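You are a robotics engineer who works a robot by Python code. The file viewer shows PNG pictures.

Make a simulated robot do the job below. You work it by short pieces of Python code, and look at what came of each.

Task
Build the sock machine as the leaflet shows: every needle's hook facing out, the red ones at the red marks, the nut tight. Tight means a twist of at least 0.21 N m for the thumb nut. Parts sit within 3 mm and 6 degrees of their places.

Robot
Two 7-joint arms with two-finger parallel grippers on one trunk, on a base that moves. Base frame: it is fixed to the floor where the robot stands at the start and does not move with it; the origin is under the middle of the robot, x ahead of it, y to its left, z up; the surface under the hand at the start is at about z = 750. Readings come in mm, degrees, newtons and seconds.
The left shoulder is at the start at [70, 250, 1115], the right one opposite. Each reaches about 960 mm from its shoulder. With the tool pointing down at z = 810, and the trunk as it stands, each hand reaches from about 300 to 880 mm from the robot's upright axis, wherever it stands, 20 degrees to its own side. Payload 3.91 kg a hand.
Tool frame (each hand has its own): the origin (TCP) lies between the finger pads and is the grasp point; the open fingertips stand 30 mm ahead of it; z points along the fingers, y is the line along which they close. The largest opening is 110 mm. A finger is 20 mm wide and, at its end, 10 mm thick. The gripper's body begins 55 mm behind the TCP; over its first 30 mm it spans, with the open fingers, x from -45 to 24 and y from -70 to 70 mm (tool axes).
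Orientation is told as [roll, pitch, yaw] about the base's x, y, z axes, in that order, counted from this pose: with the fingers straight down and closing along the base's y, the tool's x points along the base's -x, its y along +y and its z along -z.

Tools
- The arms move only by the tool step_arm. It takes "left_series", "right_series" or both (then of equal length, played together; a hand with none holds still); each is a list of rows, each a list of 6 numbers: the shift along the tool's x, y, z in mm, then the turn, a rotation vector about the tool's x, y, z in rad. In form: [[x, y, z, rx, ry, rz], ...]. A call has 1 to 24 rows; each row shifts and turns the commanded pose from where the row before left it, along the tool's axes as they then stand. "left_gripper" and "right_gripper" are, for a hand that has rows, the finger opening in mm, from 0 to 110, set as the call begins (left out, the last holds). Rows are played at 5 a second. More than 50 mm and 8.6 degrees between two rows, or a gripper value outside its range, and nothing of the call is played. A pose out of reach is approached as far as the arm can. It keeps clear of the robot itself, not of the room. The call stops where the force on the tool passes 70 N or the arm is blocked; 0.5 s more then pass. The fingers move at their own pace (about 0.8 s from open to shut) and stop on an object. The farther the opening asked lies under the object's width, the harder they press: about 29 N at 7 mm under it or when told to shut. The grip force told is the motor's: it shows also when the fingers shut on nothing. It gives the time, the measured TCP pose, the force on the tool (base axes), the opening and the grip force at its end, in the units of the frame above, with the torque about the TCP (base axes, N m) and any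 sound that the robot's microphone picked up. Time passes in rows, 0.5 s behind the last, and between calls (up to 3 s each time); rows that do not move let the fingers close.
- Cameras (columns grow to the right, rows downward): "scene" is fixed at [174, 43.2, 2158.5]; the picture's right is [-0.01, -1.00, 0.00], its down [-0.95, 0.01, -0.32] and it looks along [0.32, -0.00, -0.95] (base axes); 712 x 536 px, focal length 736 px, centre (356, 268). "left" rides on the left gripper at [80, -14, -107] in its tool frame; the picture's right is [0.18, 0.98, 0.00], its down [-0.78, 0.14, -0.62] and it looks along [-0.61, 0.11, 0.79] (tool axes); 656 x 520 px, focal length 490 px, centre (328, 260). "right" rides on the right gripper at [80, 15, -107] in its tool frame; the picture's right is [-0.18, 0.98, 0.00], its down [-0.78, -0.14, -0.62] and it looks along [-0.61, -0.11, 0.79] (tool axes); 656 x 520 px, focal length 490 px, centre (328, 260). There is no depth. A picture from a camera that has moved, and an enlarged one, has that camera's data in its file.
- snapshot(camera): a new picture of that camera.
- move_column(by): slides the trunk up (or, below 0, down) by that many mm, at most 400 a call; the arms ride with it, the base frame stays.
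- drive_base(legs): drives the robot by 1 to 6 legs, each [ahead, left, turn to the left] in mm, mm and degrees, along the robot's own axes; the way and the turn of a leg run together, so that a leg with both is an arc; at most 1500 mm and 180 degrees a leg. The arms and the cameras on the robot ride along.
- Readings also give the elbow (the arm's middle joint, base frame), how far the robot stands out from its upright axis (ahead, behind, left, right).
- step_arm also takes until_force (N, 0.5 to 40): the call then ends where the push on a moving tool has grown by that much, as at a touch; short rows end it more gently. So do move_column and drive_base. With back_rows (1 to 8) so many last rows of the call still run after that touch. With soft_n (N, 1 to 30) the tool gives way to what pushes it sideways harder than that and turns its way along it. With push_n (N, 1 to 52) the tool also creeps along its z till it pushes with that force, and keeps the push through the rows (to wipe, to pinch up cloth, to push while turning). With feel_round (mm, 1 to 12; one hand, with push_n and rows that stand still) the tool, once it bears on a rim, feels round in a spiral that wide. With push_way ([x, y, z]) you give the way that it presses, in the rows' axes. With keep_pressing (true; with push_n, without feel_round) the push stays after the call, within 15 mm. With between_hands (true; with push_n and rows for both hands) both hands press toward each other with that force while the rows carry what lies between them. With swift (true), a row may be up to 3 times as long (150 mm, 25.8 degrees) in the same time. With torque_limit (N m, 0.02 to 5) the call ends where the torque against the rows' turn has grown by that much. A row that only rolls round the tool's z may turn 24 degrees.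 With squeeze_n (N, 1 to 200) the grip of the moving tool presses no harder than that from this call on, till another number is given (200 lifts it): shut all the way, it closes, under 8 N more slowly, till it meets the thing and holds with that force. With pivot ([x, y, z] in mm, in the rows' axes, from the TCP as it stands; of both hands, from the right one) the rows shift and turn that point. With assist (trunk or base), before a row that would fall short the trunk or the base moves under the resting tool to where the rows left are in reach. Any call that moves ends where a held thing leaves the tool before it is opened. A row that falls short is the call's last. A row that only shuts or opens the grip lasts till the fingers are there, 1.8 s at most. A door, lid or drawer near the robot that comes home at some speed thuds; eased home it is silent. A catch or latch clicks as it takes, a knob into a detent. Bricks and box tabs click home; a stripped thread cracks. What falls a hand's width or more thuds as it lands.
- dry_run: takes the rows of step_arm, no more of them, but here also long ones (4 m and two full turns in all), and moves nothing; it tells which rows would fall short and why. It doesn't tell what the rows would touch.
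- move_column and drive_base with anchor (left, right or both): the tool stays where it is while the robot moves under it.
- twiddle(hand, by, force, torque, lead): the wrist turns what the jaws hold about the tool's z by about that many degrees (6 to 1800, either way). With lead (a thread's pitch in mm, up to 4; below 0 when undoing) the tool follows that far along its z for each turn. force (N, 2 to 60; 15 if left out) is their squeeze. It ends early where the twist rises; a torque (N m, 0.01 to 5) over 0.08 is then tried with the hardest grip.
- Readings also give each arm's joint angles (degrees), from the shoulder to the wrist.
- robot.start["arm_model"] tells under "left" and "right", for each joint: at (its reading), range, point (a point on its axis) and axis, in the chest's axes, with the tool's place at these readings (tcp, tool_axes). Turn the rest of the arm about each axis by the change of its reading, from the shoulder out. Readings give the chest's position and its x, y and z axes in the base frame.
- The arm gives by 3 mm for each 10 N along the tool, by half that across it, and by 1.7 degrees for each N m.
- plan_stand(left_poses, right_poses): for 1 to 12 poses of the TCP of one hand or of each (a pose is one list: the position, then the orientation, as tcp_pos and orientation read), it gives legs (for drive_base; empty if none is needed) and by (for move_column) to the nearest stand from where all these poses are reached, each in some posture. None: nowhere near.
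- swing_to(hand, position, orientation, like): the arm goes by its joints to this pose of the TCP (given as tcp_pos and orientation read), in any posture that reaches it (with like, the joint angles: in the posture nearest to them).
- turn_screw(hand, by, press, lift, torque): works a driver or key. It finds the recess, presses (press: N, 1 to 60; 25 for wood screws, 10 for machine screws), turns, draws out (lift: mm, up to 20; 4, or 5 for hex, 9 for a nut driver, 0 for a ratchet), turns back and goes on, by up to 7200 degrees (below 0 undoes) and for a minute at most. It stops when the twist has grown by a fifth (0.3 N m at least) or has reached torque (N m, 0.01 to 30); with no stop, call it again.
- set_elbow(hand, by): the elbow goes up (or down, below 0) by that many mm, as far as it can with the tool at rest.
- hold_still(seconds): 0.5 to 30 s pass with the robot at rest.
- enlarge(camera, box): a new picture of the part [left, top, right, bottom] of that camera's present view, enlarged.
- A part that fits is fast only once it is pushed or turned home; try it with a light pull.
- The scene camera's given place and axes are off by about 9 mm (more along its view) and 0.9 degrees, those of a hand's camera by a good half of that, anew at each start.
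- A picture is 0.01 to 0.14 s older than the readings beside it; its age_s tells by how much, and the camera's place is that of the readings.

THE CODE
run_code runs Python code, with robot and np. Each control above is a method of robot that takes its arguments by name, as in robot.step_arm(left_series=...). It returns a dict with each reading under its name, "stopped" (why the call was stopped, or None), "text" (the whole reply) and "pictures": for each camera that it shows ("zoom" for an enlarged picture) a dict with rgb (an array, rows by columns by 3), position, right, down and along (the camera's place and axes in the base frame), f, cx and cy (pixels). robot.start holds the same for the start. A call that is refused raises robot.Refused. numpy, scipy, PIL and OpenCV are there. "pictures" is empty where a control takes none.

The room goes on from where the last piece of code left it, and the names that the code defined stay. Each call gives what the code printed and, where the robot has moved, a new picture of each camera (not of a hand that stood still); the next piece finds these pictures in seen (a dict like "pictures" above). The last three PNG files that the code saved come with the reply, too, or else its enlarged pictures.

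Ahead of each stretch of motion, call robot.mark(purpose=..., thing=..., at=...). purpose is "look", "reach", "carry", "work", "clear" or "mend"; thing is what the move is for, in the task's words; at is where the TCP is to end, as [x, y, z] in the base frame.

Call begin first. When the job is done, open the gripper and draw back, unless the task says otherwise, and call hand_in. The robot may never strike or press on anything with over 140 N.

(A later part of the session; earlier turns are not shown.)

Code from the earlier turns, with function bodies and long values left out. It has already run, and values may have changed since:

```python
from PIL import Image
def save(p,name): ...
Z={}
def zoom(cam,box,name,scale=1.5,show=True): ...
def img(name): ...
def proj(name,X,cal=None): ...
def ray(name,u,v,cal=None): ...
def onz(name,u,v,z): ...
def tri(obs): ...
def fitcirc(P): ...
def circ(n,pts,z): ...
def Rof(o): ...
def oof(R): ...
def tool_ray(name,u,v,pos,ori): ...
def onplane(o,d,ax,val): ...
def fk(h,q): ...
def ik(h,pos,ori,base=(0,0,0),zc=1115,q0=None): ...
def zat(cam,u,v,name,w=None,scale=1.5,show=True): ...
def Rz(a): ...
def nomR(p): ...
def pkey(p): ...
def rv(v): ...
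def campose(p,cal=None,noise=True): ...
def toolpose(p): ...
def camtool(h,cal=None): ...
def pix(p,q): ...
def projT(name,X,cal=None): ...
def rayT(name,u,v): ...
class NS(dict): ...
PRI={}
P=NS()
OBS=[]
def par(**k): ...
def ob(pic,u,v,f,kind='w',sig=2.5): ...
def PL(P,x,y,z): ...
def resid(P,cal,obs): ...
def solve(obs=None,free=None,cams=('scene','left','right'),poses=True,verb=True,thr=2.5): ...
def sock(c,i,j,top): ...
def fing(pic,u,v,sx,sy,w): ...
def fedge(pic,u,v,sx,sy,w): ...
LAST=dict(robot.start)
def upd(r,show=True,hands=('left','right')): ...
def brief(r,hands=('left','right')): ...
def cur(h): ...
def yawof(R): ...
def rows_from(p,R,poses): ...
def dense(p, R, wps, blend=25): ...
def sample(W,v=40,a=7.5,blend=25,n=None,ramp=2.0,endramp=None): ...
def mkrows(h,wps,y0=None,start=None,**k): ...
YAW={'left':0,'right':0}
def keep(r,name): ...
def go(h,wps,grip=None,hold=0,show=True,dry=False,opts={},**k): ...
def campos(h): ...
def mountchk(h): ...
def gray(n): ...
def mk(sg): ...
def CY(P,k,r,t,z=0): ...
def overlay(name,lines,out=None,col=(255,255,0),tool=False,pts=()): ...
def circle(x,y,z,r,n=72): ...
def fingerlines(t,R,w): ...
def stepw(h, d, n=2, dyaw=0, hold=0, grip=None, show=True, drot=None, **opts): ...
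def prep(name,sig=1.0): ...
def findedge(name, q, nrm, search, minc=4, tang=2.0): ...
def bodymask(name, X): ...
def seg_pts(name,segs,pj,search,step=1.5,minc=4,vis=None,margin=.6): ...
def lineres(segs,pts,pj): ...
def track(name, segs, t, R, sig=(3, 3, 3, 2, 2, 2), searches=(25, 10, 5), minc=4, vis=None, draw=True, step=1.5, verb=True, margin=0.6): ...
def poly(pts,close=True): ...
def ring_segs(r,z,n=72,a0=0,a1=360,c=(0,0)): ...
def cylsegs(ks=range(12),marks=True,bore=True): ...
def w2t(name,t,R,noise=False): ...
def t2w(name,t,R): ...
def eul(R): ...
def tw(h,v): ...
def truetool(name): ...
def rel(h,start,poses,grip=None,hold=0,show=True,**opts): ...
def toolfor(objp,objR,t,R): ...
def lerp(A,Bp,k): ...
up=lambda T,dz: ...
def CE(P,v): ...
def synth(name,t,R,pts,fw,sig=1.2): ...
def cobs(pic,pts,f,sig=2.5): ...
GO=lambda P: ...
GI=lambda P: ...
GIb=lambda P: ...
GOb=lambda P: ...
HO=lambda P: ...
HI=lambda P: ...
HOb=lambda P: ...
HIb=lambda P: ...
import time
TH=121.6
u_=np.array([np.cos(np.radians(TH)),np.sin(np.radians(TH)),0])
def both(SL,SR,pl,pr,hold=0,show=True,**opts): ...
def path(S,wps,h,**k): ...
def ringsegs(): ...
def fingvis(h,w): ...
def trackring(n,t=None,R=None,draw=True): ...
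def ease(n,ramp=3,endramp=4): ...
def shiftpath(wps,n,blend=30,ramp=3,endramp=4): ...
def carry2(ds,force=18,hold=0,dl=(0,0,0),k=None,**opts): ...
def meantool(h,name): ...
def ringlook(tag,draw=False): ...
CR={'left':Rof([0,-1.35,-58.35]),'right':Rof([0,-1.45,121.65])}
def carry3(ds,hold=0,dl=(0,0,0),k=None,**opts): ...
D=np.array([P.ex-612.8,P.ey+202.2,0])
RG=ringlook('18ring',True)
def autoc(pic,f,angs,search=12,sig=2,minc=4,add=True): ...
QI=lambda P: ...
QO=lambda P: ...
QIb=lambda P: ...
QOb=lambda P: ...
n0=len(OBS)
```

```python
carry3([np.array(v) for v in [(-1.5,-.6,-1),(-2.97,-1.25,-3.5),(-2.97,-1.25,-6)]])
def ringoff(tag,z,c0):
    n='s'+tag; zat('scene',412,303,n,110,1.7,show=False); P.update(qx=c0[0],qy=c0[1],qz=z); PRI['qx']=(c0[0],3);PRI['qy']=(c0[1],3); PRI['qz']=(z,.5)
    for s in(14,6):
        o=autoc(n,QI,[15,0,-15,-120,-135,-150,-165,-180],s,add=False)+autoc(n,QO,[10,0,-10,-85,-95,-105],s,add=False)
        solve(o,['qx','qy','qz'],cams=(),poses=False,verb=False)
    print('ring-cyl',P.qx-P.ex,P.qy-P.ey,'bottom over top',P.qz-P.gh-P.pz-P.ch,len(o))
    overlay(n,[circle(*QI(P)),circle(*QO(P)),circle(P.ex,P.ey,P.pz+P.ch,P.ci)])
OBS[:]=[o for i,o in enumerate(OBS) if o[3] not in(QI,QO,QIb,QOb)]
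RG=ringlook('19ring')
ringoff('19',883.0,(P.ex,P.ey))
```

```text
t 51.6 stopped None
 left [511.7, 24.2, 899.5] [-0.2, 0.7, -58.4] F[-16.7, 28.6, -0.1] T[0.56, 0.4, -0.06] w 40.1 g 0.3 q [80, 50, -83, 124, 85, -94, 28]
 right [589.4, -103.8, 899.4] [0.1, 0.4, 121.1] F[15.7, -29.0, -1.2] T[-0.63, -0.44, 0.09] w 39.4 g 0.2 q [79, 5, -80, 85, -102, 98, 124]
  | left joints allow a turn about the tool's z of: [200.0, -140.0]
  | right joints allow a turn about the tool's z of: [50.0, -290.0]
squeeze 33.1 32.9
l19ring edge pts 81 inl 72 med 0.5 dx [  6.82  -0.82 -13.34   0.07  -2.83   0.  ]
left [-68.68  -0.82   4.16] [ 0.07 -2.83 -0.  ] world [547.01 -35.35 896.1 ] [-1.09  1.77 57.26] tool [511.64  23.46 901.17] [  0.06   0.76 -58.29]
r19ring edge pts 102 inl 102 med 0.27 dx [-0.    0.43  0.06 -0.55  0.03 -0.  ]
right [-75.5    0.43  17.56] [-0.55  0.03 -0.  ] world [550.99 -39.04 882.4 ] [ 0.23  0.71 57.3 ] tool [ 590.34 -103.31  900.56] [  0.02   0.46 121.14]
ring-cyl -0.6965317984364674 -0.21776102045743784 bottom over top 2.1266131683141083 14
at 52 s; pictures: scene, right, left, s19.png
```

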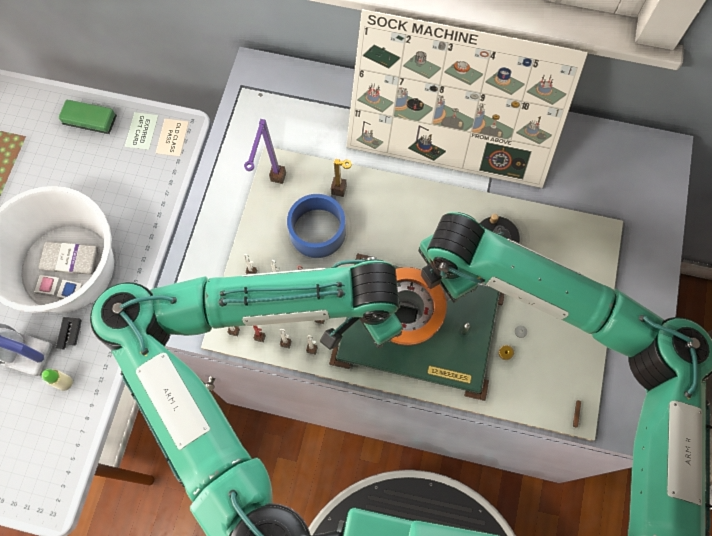

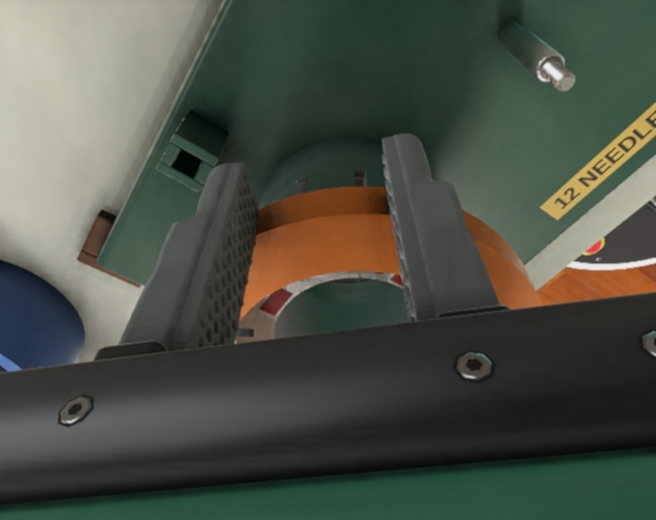

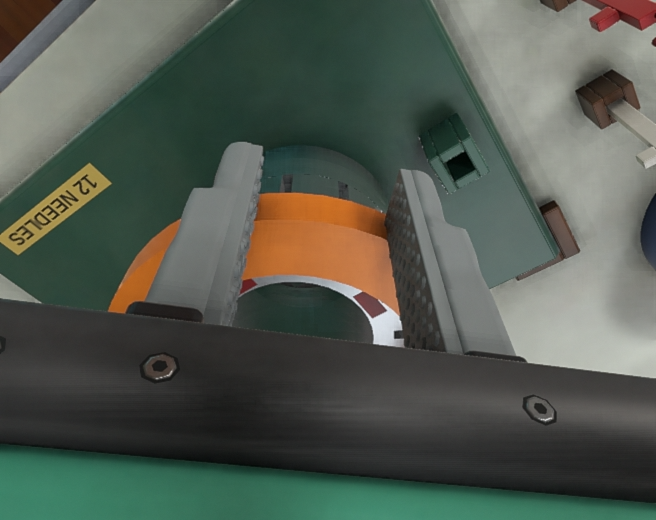

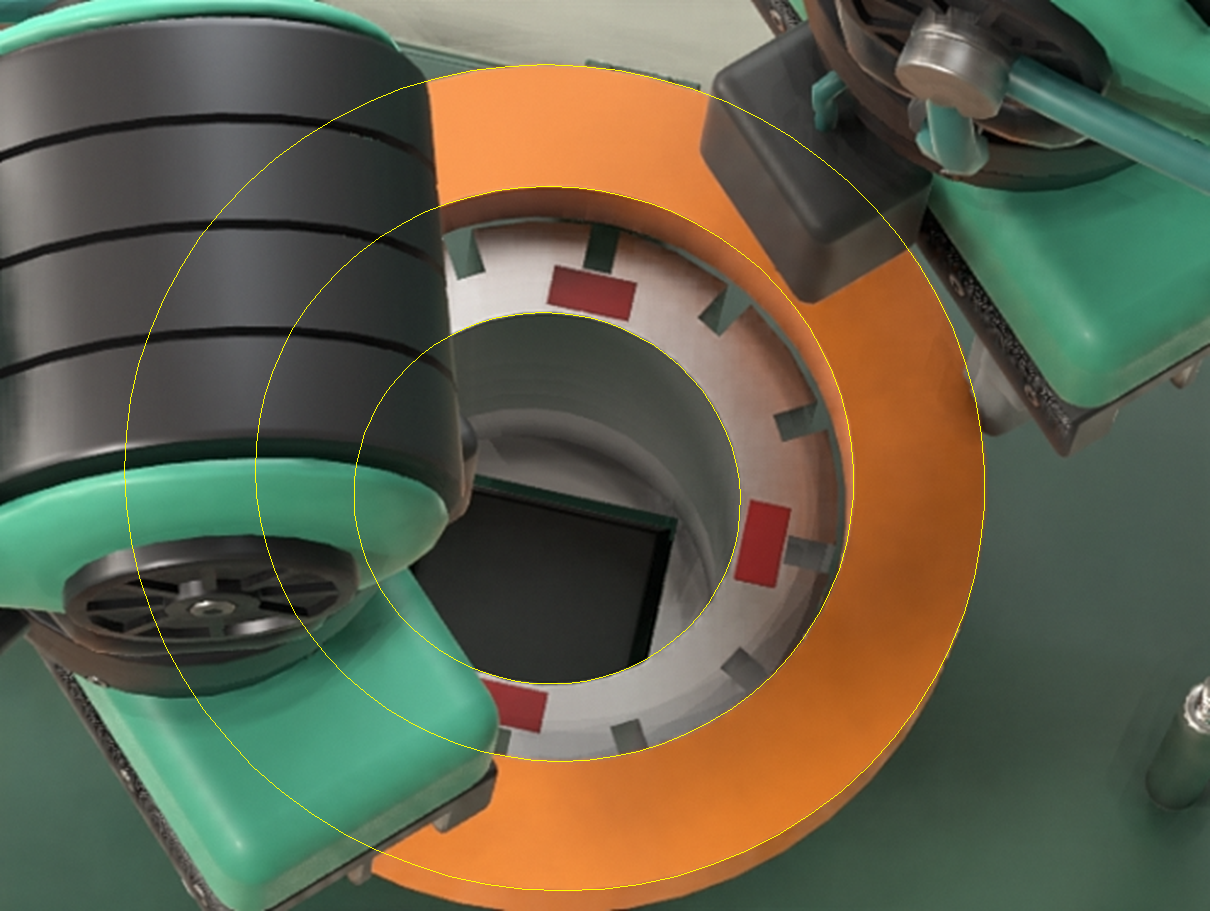

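```python
carry3([np.array(v) for v in [(.5,.15,-.7),(.5,.15,-2.5),(.5,.15,-4.5),(.5,.15,-7)]])
fz=LAST['left_wrist_force'][2]+LAST['right_wrist_force'][2]; print('fz',fz)
ringoff('20',875.5,(P.ex,P.ey))
```

```text
t 52.6 stopped None
 left [511.4, 24.7, 891.9] [0.0, 0.7, -58.2] F[-16.8, 27.6, -1.5] T[0.63, 0.4, 0.02] w 40.1 g 0.2 q [80, 50, -83, 124, 84, -93, 28]
 right [590.4, -104.6, 893.1] [0.1, 0.4, 121.1] F[15.6, -28.6, 0.2] T[-0.6, -0.45, 0.17] w 39.4 g 0.2 q [79, 5, -80, 84, -103, 98, 124]
  | left joints allow a turn about the tool's z of: [180.0, -140.0]
  | right joints allow a turn about the tool's z of: [50.0, -290.0]
squeeze 32.3 32.5
fz -1.3
ring-cyl 0.2967286865399501 -0.06924225357823843 bottom over top -5.370653875102633 14
at 53 s; pictures: scene, right, left, s20.png
```

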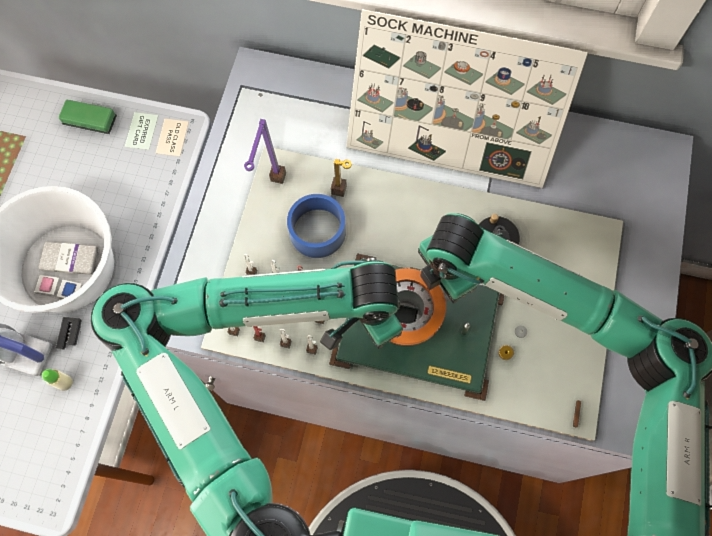

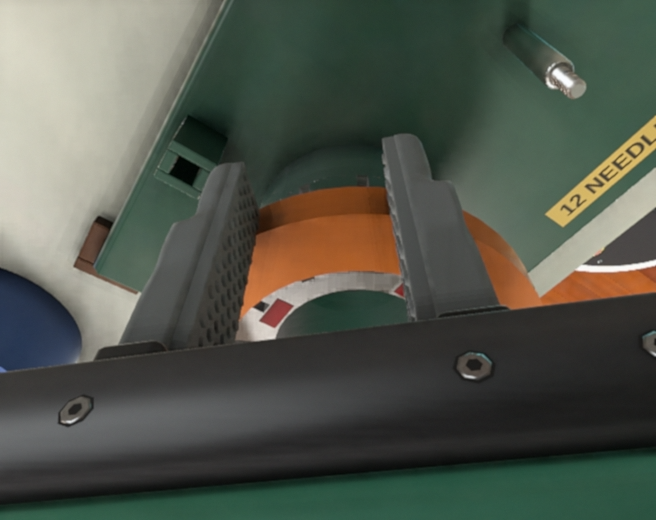

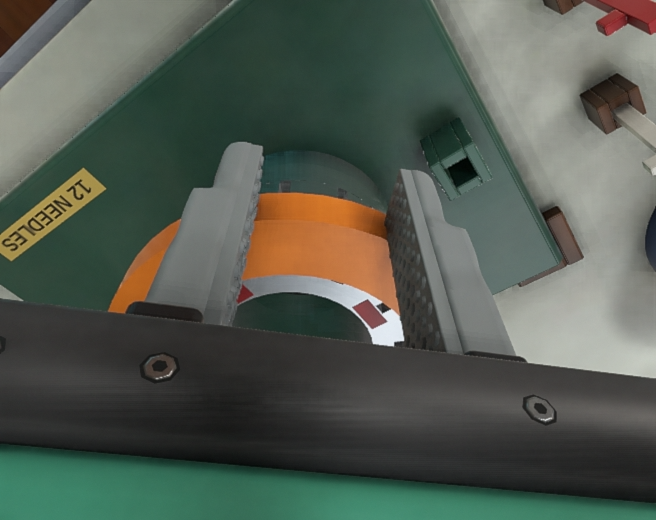

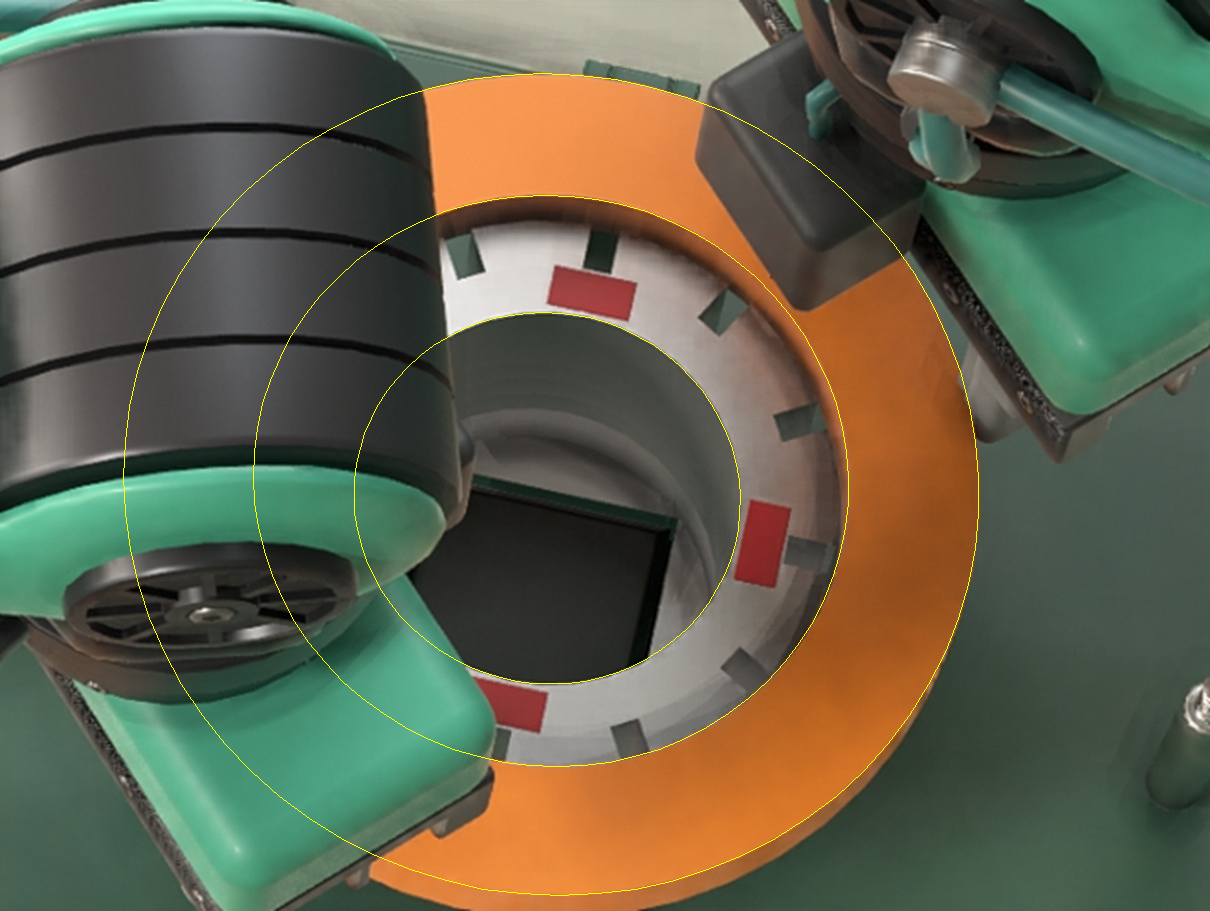

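```python
zs=-79.0*ease(19,1.5,4)
carry3([np.array([-.2*min(1,-z/10),0,z]) for z in zs],until_force=14)
Image.new('RGB',(8,8)).save('x.png')
```

```text
t 56.9 stopped None
 left [509.7, 25.9, 814.5] [-0.1, 0.7, -58.3] F[-16.0, 28.1, -0.6] T[0.61, 0.39, 0.06] w 40.1 g 0.7 q [73, 50, -88, 122, 75, -87, 27]
 right [589.8, -103.5, 813.9] [0.1, 0.4, 121.1] F[15.2, -26.6, -0.9] T[-0.61, -0.37, 0.2] w 39.7 g 0.5 q [73, 5, -84, 82, -108, 92, 123]
  | left joints allow a turn about the tool's z of: [180.0, -150.0]
  | right joints allow a turn about the tool's z of: [50.0, -290.0]
squeeze 32.3 30.6
at 57 s; pictures: scene, right, left, x.png
```

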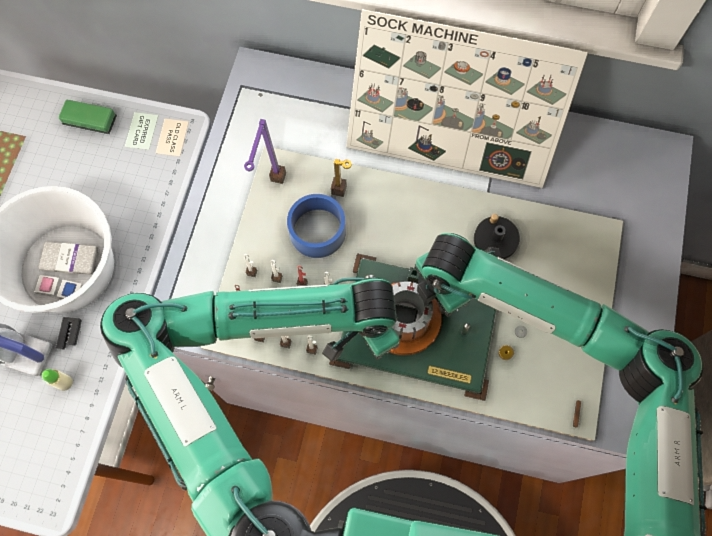

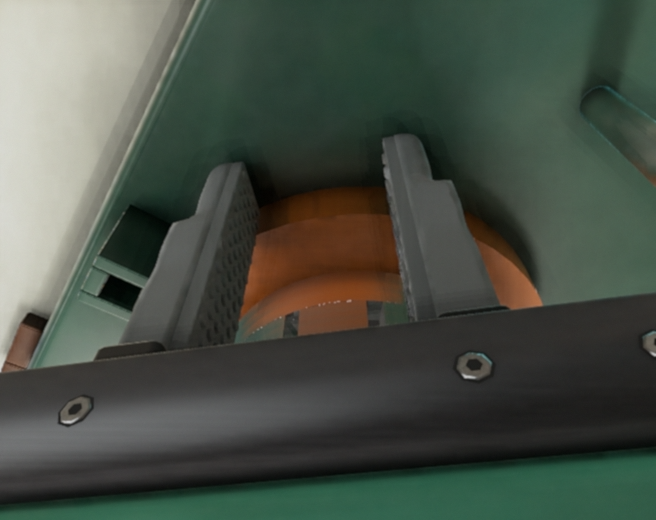

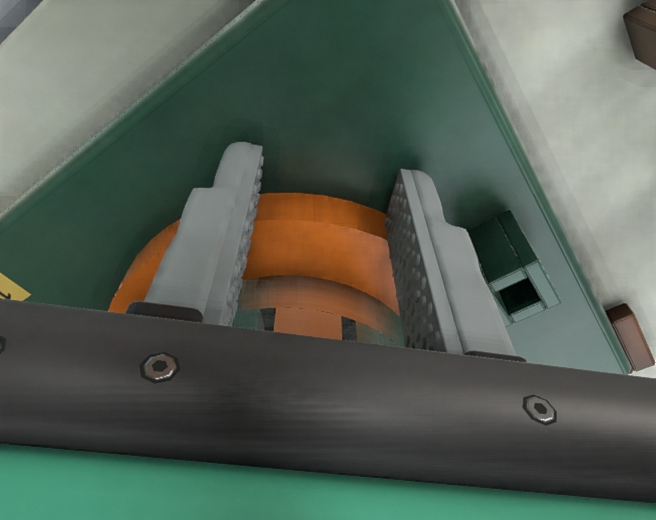

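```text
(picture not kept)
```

```python
for n in('s8n3','l8need','l18n'): img(n).save(n+'.png')
```

```text
at 57 s; pictures: s8n3.png, l8need.png, l18n.png
```

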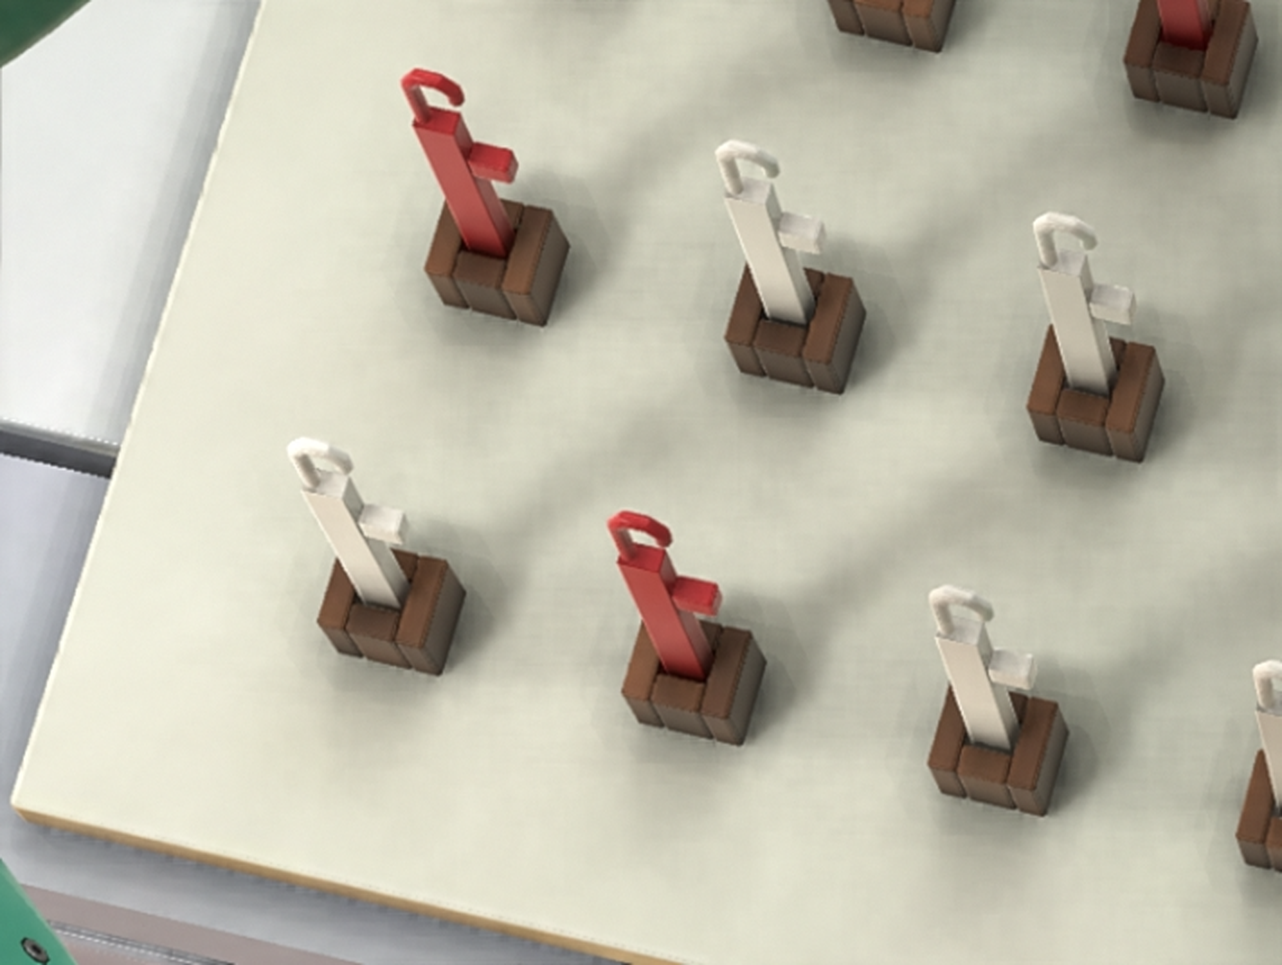

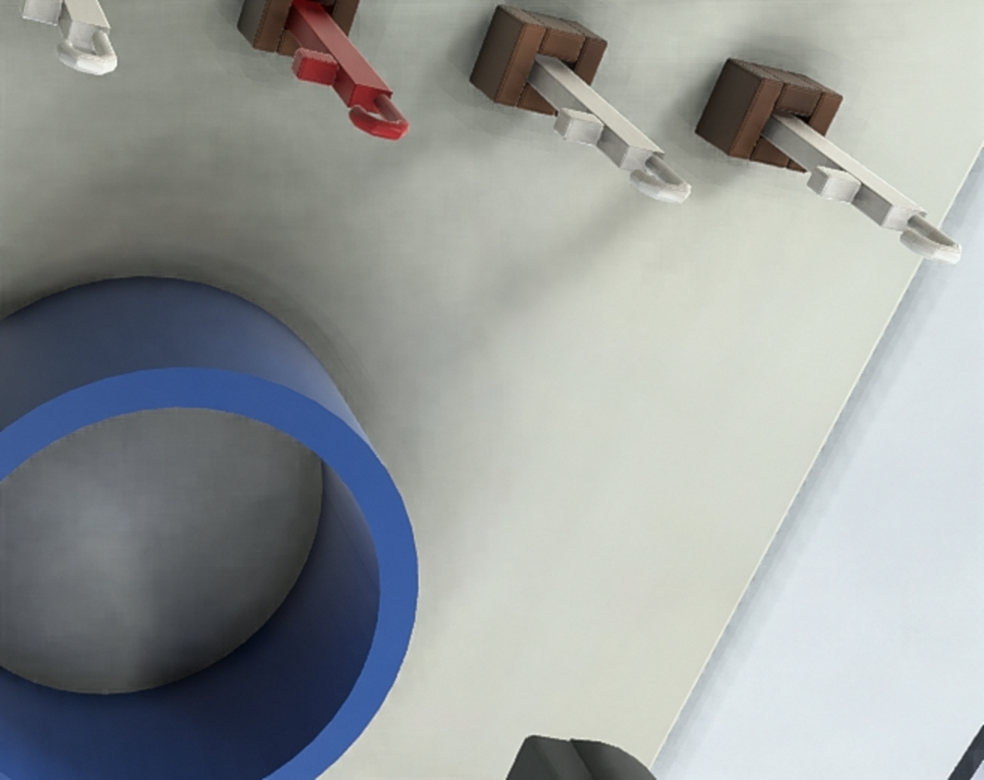

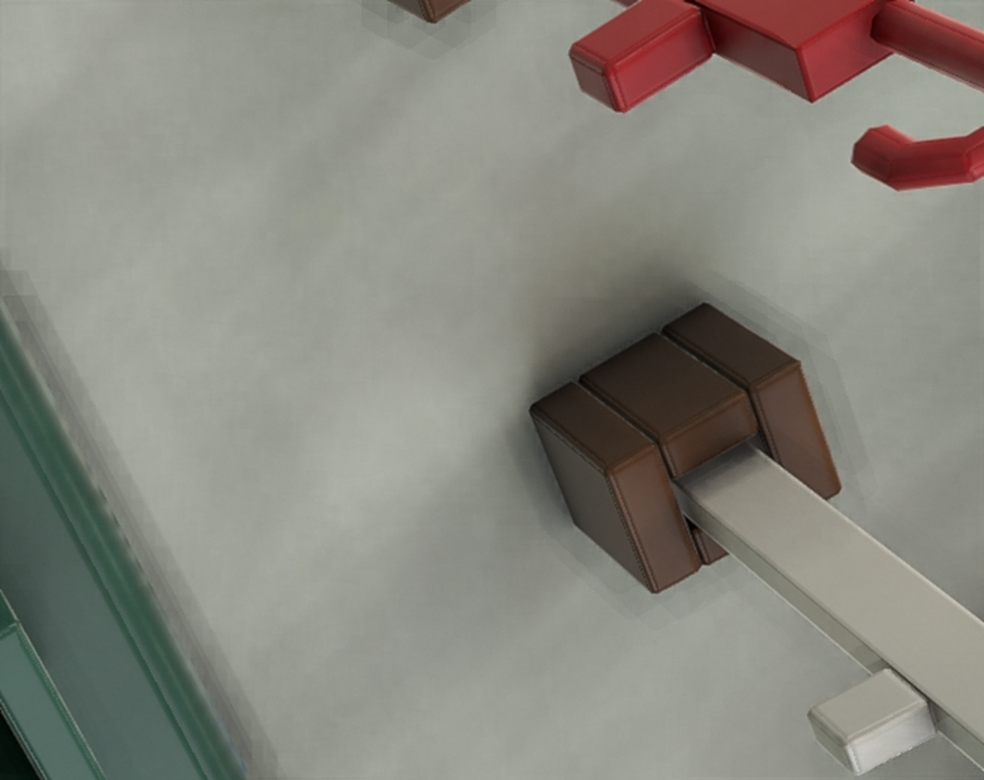

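```python
par(n0x=(505,30),n0y=(140,30),npx=(65,10),npy=(52,10),na=(-13.3,1),hX=(9,2),hY=(7,2),hZ=(18,5),nw=(3.6,1),nt=(2,.6),nH=(75,15),nb1=(57,10),nb0=(51,10),nbx=(11,3),nbt=(2,.5))
def NL(P,i,j,x,y,z): return np.array([P.n0x,P.n0y,P.zb])+Rz(P.na)@np.array([i*P.npx+y,j*P.npy-x,z])
def hold_(pic,i,j,L_,sig=3):
    for code,u,v in L_:
        sy=1 if code[0]=='f' else -1; sx=1 if code[1]=='r' else -1; tp=code[2]=='t'
        ob(pic,u,v,lambda P,sx=sx,sy=sy,tp=tp:NL(P,i,j,sx*P.hX,sy*P.hY,P.hZ*tp),sig=sig)
def shank_(pic,i,j,L_,sig=3.5):
    for code,u,v in L_:
        sy=1 if code[0]=='f' else -1; sx=1 if code[1]=='r' else -1
        if len(code)==2: ob(pic,u,v,lambda P,sx=sx,sy=sy:NL(P,i,j,sx*P.nw,sy*P.nt,P.nH),sig=sig)
        else: ob(pic,u,v,lambda P,sy=sy,c=code:NL(P,i,j,P.nbx if c[1]=='e' else P.nw,sy*P.nbt,P.nb1 if c[2]=='t' else P.nb0),sig=sig)
hold_('n6l',2,1,[('nrt',414,183),('nlt',618,262),('flt',574,426),('frt',375,344),('nrb',464,123),('nlb',657,206)]); shank_('n6l',2,1,[('nr',302,517),('nl',385,552),('fl',377,597),('fr',290,561),('net',258,424),('fet',247,462),('neb',277,399)])
hold_('n6a',2,1,[('flt',549,301),('frt',672,326),('nrt',645,421),('nlt',523,396),('nlb',534,440),('nrb',655,465),('frb',682,372)]); shank_('n6a',2,1,[('nl',541,217),('nr',593,228),('fr',598,204)])
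hold_('n6a',1,0,[('flt',793,792),('frt',921,817),('nrt',895,921),('nlt',768,893),('nlb',775,930),('nrb',901,954)]); shank_('n6a',1,0,[('nl',796,729),('nr',849,740),('fr',854,713)])
hold_('n6a',2,0,[('flt',903,380),('frt',1027,404),('nrt',1003,504),('nlt',878,477),('nlb',884,519),('nrb',1005,544)])
hold_('s8n3',1,3,[('frt',553,208),('nrt',531,287),('nlt',425,266),('nlb',443,304),('nrb',544,326),('frb',570,246)]); shank_('s8n3',1,3,[('nl',412,123),('nr',455,133),('fr',462,113)])
hold_('s8n3',0,2,[('frt',752,631),('nrt',729,713),('nlt',622,690),('nlb',637,723),('nrb',741,745),('frb',767,661)]); shank_('s8n3',0,2,[('nl',617,562),('nr',661,572),('fr',667,550)])
hold_('s8n3',0,3,[('nlt',318,620),('nrt',425,643),('frt',447,559),('nrb',441,674),('nlb',336,653)])
hold_('l18n',2,0,[('nrt',609,473),('nlt',801,361),('flt',842,493),('frt',654,594),('nrb',529,410),('nlb',706,302),('frb',574,524)],4)
shank_('l18n',1,0,[('nr',800,50),('fr',812,102),('net',607,70),('fet',621,113),('neb',569,49)],5); shank_('l18n',2,0,[('net',848,743),('fet',859,776),('neb',807,712),('nrb',888,669)],5)
hold_('l8need',2,3,[('nrt',762,77),('nlt',843,96),('frt',733,157),('nrb',728,57),('frb',695,131)]); hold_('l8need',2,2,[('nrt',527,23),('nlt',607,41),('frt',497,101),('nrb',499,5),('frb',470,80)])
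par(yx=(812,20),yy=(88,20),yH=(125,20),yw=(4.7,1),ye=(20,4),yz=(-2,3),mx=(835,20),my=(222,20),mH=(200,40),me=(87,4),mz=(-2,3),uw=(12.5,2),uh=(30,5))
def YL(P,x,y,z): return np.array([P.yx,P.yy,P.zb])+Rz(P.na)@np.array([x,y,z])
def ML(P,x,y,z): return np.array([P.mx,P.my,P.zb])+Rz(P.na)@np.array([x,y,z])
def box_(pic,F,L_,wn,hn,sig=3):
    for code,u,v in L_:
        sx=1 if code[0]=='f' else -1; sy=-1 if code[1]=='r' else 1; tp=code[2]=='t'
        ob(pic,u,v,lambda P,sx=sx,sy=sy,tp=tp:F(P,sx*P[wn],sy*P[wn],P[hn]*tp),sig=sig)
box_('mast',YL,[('flt',746,305),('frt',774,310),('nrt',769,337),('nlt',741,332)],'yw','yH'); box_('mast',YL,[('flt',738,408),('frt',813,423),('nrt',795,488),('nlt',723,473),('nlb',725,507),('nrb',797,523)],'uw','uh')
box_('l8shell',YL,[('nrt',414,874),('nlt',457,879),('flt',447,912),('frt',405,907)],'yw','yH'); box_('l8shell',YL,[('nrt',367,594),('nlt',467,609),('flt',441,690),('frt',343,675),('nrb',362,534),('nlb',457,549)],'uw','uh')
ob('mast',816,335,lambda P:YL(P,0,-P.ye,P.yH+P.yz)); ob('l8shell',341,874,lambda P:YL(P,0,-P.ye,P.yH+P.yz))
box_('mast',ML,[('flt',323,75),('frt',354,80),('nrt',346,106),('nlt',316,101)],'yw','mH'); ob('mast',259,342,lambda P:ML(P,-P.me,0,P.mH+P.mz))
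box_('mast',ML,[('frt',462,349),('nrt',446,416),('nlt',372,401),('nlb',381,434),('nrb',451,449),('frb',470,385)],'uw','uh'); box_('l8shell',ML,[('nrb',820,613),('frb',785,689),('nrt',838,672),('frt',808,752)],'uw','uh')
for k in('qx','qy','qz'): PRI.pop(k,None)
t0=time.time(); solve(); print(time.time()-t0)
for i in range(3): print([NL(P,i,j,0,0,0)[:2].round(1).tolist() for j in range(4)])
print(ML(P,-P.me,0,P.mH),YL(P,0,0,P.yH)); Image.new('RGB',(8,8)).save('x.png')
```

```text
rms 0.7 n 495
scene [ 2.17  3.46  9.97  0.59 -0.64 -0.3 ] +- [1.77 2.03 1.43 0.08 0.07 0.06]
left [ 0.44  2.14  5.71 -0.24 -0.02  0.13] +- [0.23 0.4  0.57 0.09 0.08 0.06]
right [ 3.89  3.32  9.43 -0.38 -0.35 -0.02] +- [0.23 0.37 0.55 0.07 0.07 0.06]
px 550.68(0.23); py -38.79(0.21); pz 780.84(0.68); pa -13.35(0.07); sa 87.01(0.11); so 10.18(0.02); sh 27.71(0.13); bt 19.73(0.10); bw 21.91(0.06); bh 12.62(0.35); bc 9.83(0.25); pp 115.97(0.18); ph 65.00(0.27); fd 1.02(0.13); fe 29.95(0.49); fw 9.88(0.07); zb 763.18(0.72); nx 487.85(0.56); ny -232.87(0.62); nh 8.79(1.80); wx 530.32(0.36); wy -264.90(0.41); cx 711.31(0.30); cy -92.37(0.26); ca -13.51(0.10); ch 84.61(0.38); cr 47.59(0.30); ci 31.81(0.11); cm 36.11(0.08); sw 2.43(0.04); sr 40.18(0.08); sro 47.97(0.09); sd 53.95(0.45); psh 50.74(0.22); ex 550.85(0.24); ey -39.11(0.22); ea -13.03(0.08); gx 677.78(0.35); gy -364.68(0.35); gh 15.57(0.26); go_ 69.99(0.14); gi 48.72(0.12); hx 739.85(0.51); hy 131.31(0.39); hh 59.34(0.55); ho 56.80(0.20); hi 48.86(0.17); kx 722.02(0.52); ky -228.26(0.37); kh 14.83(0.96); kr 45.19(0.20); kH 49.15(0.99); kR 10.75(0.15); n0x 495.37(0.39); n0y 137.18(0.35); npx 61.74(0.11); npy 51.96(0.09); na -13.24(0.08); hX 8.98(0.06); hY 7.47(0.07); hZ 19.39(0.32); nw 3.76(0.11); nt 1.73(0.10); nH 82.62(0.44); nb1 67.60(0.42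); nb0 60.77(0.51); nbx 10.20(0.13); nbt 1.57(0.14); yx 833.31(0.64); yy 89.56(0.42); yH 126.77(0.73); yw 4.88(0.19); ye 20.28(0.52); yz -1.88(0.87); mx 863.04(0.76); my 217.08(0.58); mH 226.18(1.27); me 92.08(1.34); mz 0.94(2.26); uw 13.44(0.17); uh 28.61(0.74)
  off ('lf1', 100, 676) [10.29]
  off ('l9ring', 891, 433) [  0.49 -11.15]
  off ('n6l', 618, 262) [1.5  7.77]
  off ('n6l', 302, 517) [-10.72  -2.2 ]
  off ('n6l', 290, 561) [-8.8  -4.89]
  off ('n6a', 541, 217) [-9.4   3.76]
  off ('s8n3', 412, 123) [-9.55  5.06]
  off ('mast', 323, 75) [10.71 -2.5 ]
  off ('mast', 354, 80) [ 9.44 -1.42]
  off ('mast', 346, 106) [ 9.12 -0.98]
  off ('mast', 316, 101) [ 9.32 -2.1 ]
  off ('l8shell', 838, 672) [ 7.85 -0.54]
42.92148780822754
[[495.4, 137.2], [507.3, 187.8], [519.2, 238.3], [531.1, 288.9]]
[[555.5, 123.0], [567.4, 173.6], [579.3, 224.2], [591.2, 274.8]]
[[615.6, 108.9], [627.5, 159.5], [639.4, 210.1], [651.3, 260.7]]
[773.41 238.17 989.36] [833.31  89.56 889.95]
at 57 s; pictures: x.png
```

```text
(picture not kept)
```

```python
par(nlx=(0,2),mlx=(0,2),mly=(0,1),ylx=(0,1),yly=(0,1))
for ij in('21','10','13','02','20'): par(**{'nly'+ij:(0,1),'nlx'+ij:(0,.5)})
def NL(P,i,j,x,y,z):
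    if z>30:
        k='%d%d'%(i,j); x=x+np.radians(P.nlx+P.get('nlx'+k,0))*(z-10); y=y+np.radians(P.get('nly'+k,0))*(z-10)
    return np.array([P.n0x,P.n0y,P.zb])+Rz(P.na)@np.array([i*P.npx+y,j*P.npy-x,z])
def YL(P,x,y,z):
    v=np.array([x,y,z],float)
    if z>40: v=rv([-P.yly,P.ylx,0])@(v-[0,0,14])+[0,0,14]
    return np.array([P.yx,P.yy,P.zb])+Rz(P.na)@v
def ML(P,x,y,z):
    v=np.array([x,y,z],float)
    if z>40: v=rv([-P.mly,P.mlx,0])@(v-[0,0,14])+[0,0,14]
    return np.array([P.mx,P.my,P.zb])+Rz(P.na)@v
# rebuild the guide and mast entries so that they use the leaning frames
OBS[:]=[o for o in OBS if not(o[3].__closure__ and any(callable(c.cell_contents) and getattr(c.cell_contents,'__name__','') in('YL','ML') for c in o[3].__closure__))]
box_('mast',YL,[('flt',746,305),('frt',774,310),('nrt',769,337),('nlt',741,332)],'yw','yH'); box_('mast',YL,[('flt',738,408),('frt',813,423),('nrt',795,488),('nlt',723,473),('nlb',725,507),('nrb',797,523)],'uw','uh')
box_('l8shell',YL,[('nrt',414,874),('nlt',457,879),('flt',447,912),('frt',405,907)],'yw','yH'); box_('l8shell',YL,[('nrt',367,594),('nlt',467,609),('flt',441,690),('frt',343,675),('nrb',362,534),('nlb',457,549)],'uw','uh')
box_('mast',ML,[('flt',323,75),('frt',354,80),('nrt',346,106),('nlt',316,101)],'yw','mH')
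box_('mast',ML,[('frt',462,349),('nrt',446,416),('nlt',372,401),('nlb',381,434),('nrb',451,449),('frb',470,385)],'uw','uh'); box_('l8shell',ML,[('nrb',820,613),('frb',785,689),('frt',808,752)],'uw','uh')
PRI['me']=(87,1); PRI['mz']=(0,1.5)
OBS[:]=[o for o in OBS if o[:3] not in(('l9ring',891,433),)]
solve()
for i in range(3): print([NL(P,i,j,0,0,0)[:2].round(1).tolist() for j in range(4)])
print(ML(P,-P.me,0,P.mH),YL(P,0,0,P.yH)); Image.new('RGB',(8,8)).save('x.png')
```

```text
rms 0.48 n 493
scene [ 3.53 -0.63  9.73  0.41 -0.7  -0.36] +- [1.99 2.16 1.47 0.09 0.08 0.06]
left [ 0.24  2.67  6.07 -0.04  0.06  0.09] +- [0.24 0.4  0.57 0.09 0.08 0.06]
right [ 3.87  3.32  9.72 -0.36 -0.33 -0.08] +- [0.23 0.37 0.56 0.07 0.07 0.06]
px 550.46(0.24); py -38.88(0.21); pz 780.61(0.69); pa -13.26(0.07); sa 86.98(0.11); so 10.17(0.02); sh 27.75(0.13); bt 19.72(0.10); bw 21.90(0.06); bh 12.64(0.35); bc 9.83(0.25); pp 115.92(0.18); ph 65.06(0.27); fd 0.90(0.14); fe 29.95(0.49); fw 9.82(0.07); zb 763.10(0.72); nx 487.84(0.55); ny -233.08(0.62); nh 8.68(1.79); wx 530.30(0.36); wy -264.94(0.41); cx 711.13(0.31); cy -92.22(0.26); ca -13.43(0.11); ch 84.49(0.38); cr 47.66(0.30); ci 31.80(0.11); cm 36.10(0.08); sw 2.43(0.04); sr 40.16(0.08); sro 47.95(0.09); sd 53.99(0.45); psh 50.75(0.22); ex 550.85(0.24); ey -39.23(0.23); ea -12.96(0.09); gx 677.70(0.35); gy -364.49(0.36); gh 15.56(0.26); go_ 69.92(0.14); gi 48.67(0.12); hx 739.33(0.52); hy 131.53(0.40); hh 59.30(0.55); ho 56.76(0.20); hi 48.74(0.17); kx 721.77(0.52); ky -228.01(0.37); kh 14.83(0.96); kr 45.12(0.20); kH 49.28(0.99); kR 10.74(0.15); n0x 494.30(0.42); n0y 137.55(0.38); npx 61.92(0.12); npy 51.93(0.09); na -13.30(0.09); hX 8.98(0.06); hY 7.40(0.06); hZ 19.77(0.32); nw 3.49(0.10); nt 1.83(0.10); nH 79.43(0.75); nb1 65.85(0.66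); nb0 59.42(0.69); nbx 10.12(0.14); nbt 1.64(0.13); yx 832.40(0.69); yy 89.74(0.48); yH 127.86(1.51); yw 4.84(0.18); ye 20.27(0.56); yz -1.79(0.87); mx 862.13(0.78); my 216.33(0.63); mH 238.09(7.09); me 87.44(0.86); mz -0.61(1.37); uw 13.28(0.17); uh 28.99(0.80); nlx 0.27(0.27); mlx -1.91(0.87); mly 0.10(0.51); ylx -0.26(0.55); yly -0.06(0.26); nly21 1.65(0.28); nlx21 -0.32(0.29); nly10 1.62(0.29); nlx10 0.13(0.27); nly13 1.77(0.34); nlx13 0.03(0.31); nly02 1.73(0.32); nlx02 0.05(0.31); nly20 1.22(0.52); nlx20 0.12(0.30)
[[494.3, 137.6], [506.2, 188.1], [518.2, 238.6], [530.1, 289.2]]
[[554.6, 123.3], [566.5, 173.9], [578.4, 224.4], [590.4, 274.9]]
[[614.8, 109.1], [626.8, 159.6], [638.7, 210.2], [650.6, 260.7]]
[769.9  238.51 998.15] [831.88  89.73 890.95]
at 57 s; pictures: x.png
```

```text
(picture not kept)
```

```python
robot.mark(purpose='clear',thing='orange ring',at=[500,45,915])
# commanded poses: the measured ones plus the give under the squeeze
SL_=(cur('left')[0]-u_*4.5,CR['left']); SR_=(cur('right')[0]+u_*4.5,CR['right'])
cc=np.array([P.ex,P.ey,0])
pl=path(SL_,[(cc+u_*86+[0,0,814],TH-180,(0,-1)),(cc+u_*92+[0,0,915],TH-180)],'left',n=9,blend=5,ramp=3,endramp=1.5)
pr=path(SR_,[(cc-u_*86+[0,0,814],TH-360,(0,-1)),(cc-u_*92+[0,0,915],TH-360)],'right',n=9,blend=5,ramp=3,endramp=1.5)
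pl=[(SL_[0]+u_*3+[0,0,-.4],SL_[1])]+pl; pr=[(SR_[0]-u_*3+[0,0,-.4],SR_[1])]+pr
print([np.round([np.dot(p-cc,u_),p[2]]).tolist() for p,_ in pl])
pl[1]=(cc+u_*79+[0,0,814],pl[1][1]); pr[1]=(cc-u_*79+[0,0,814],pr[1][1])
both(SL_,SR_,pl,pr); Image.new('RGB',(8,8)).save('x.png')
```

```text
[[76.0, 814.0], [77.0, 814.0], [85.0, 816.0], [87.0, 831.0], [88.0, 846.0], [89.0, 862.0], [90.0, 877.0], [91.0, 893.0], [92.0, 909.0], [92.0, 915.0]]
t 59.9 stopped None
 left [505.7, 34.7, 917.4] [-0.1, 0.1, -58.9] F[-0.1, 0.4, 0.0] T[0.0, 0.0, 0.0] w 39.7 g 0.0 q [82, 52, -82, 126, 87, -94, 27]
 right [595.0, -112.1, 917.4] [0.2, -0.4, 121.8] F[0.3, 0.2, -0.2] T[0.02, -0.04, 0.02] w 39.4 g 0.0 q [81, 6, -79, 84, -100, 99, 122]
  | left joints allow a turn about the tool's z of: [200.0, -140.0]
  | right joints allow a turn about the tool's z of: [50.0, -290.0]
at 60 s; pictures: scene, right, left, x.png
```

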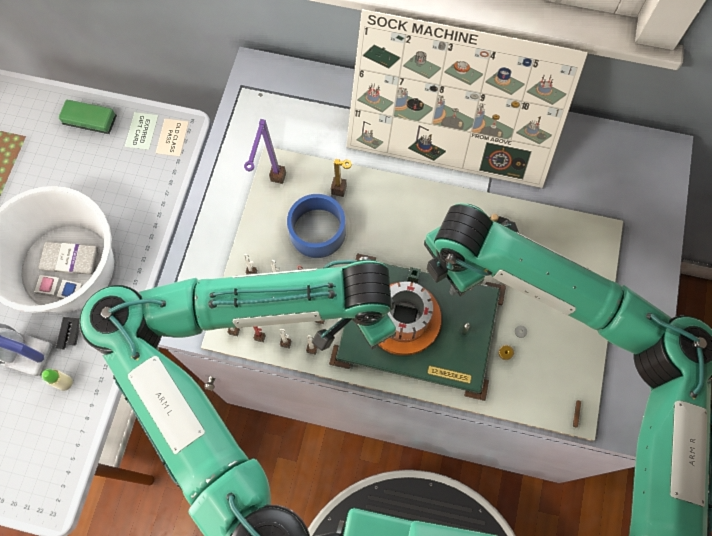

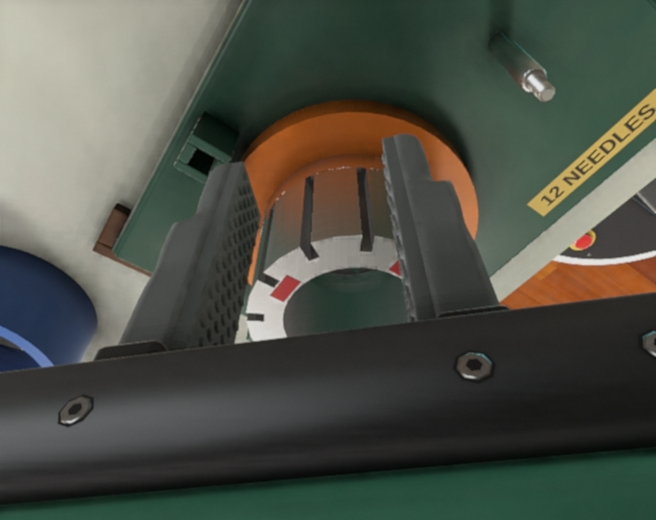

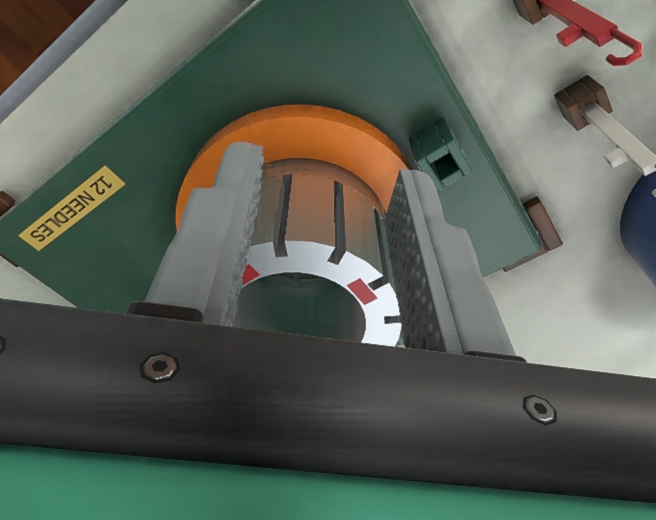

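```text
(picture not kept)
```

```python
zat('left',585,50,'l21n',150,show=False); zat('left',605,130,'l21n2',150,show=False)
Xp=Rz(P.pa)@[1,0,0]; Yp=Rz(P.pa)@[0,1,0]
hc=np.array([P.hx,P.hy,0])
robot.mark(purpose='reach',thing='blue shell',at=[float(x) for x in (hc-27*Xp+[0,0,817]).round()])
SL_=meantool('left','l21n'); Z['r21']=campos('right'); SR_=meantool('right','r21')
pl=path(SL_,[(hc-38*Xp+[0,0,917],-13.3),(hc-35*Xp+[0,0,866],-13.3)],'left',n=13,blend=30,ramp=2.5,endramp=4)
pr=path(SR_,[(cc-u_*200+[0,0,962],TH-360,(0,-30))],'right',n=13,ramp=3,endramp=4)
print(robot.dry_run(left_series=rows_from(*SL_,pl),right_series=rows_from(*SR_,pr))['text'])
both(SL_,SR_,pl,pr,left_gripper=110,right_gripper=110); YAW['left']=-13.3
zat('left',300,230,'l22shell',440,1.8); img('l21n').save('l21n.png')
```

```text
every row is in reach
t 63.1 stopped None
 left [706.2, 139.8, 864.1] [-0.3, 0.0, -13.4] F[0.5, -0.2, 0.2] T[-0.04, 0.0, -0.02] w 109.6 g 0.1 q [79, 54, -82, 91, 83, -88, 36]
 right [654.2, -209.7, 962.1] [-0.1, -29.6, 121.2] F[-0.6, 0.1, -0.8] T[0.0, -0.06, 0.02] w 109.7 g 0.1 q [78, 14, -65, 67, -81, 101, 101]
  | left joints allow a turn about the tool's z of: [200.0, -130.0]
  | right joints allow a turn about the tool's z of: [70.0, -270.0]
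at 63 s; pictures: scene, right, left, l22shell.png, l21n.png
```

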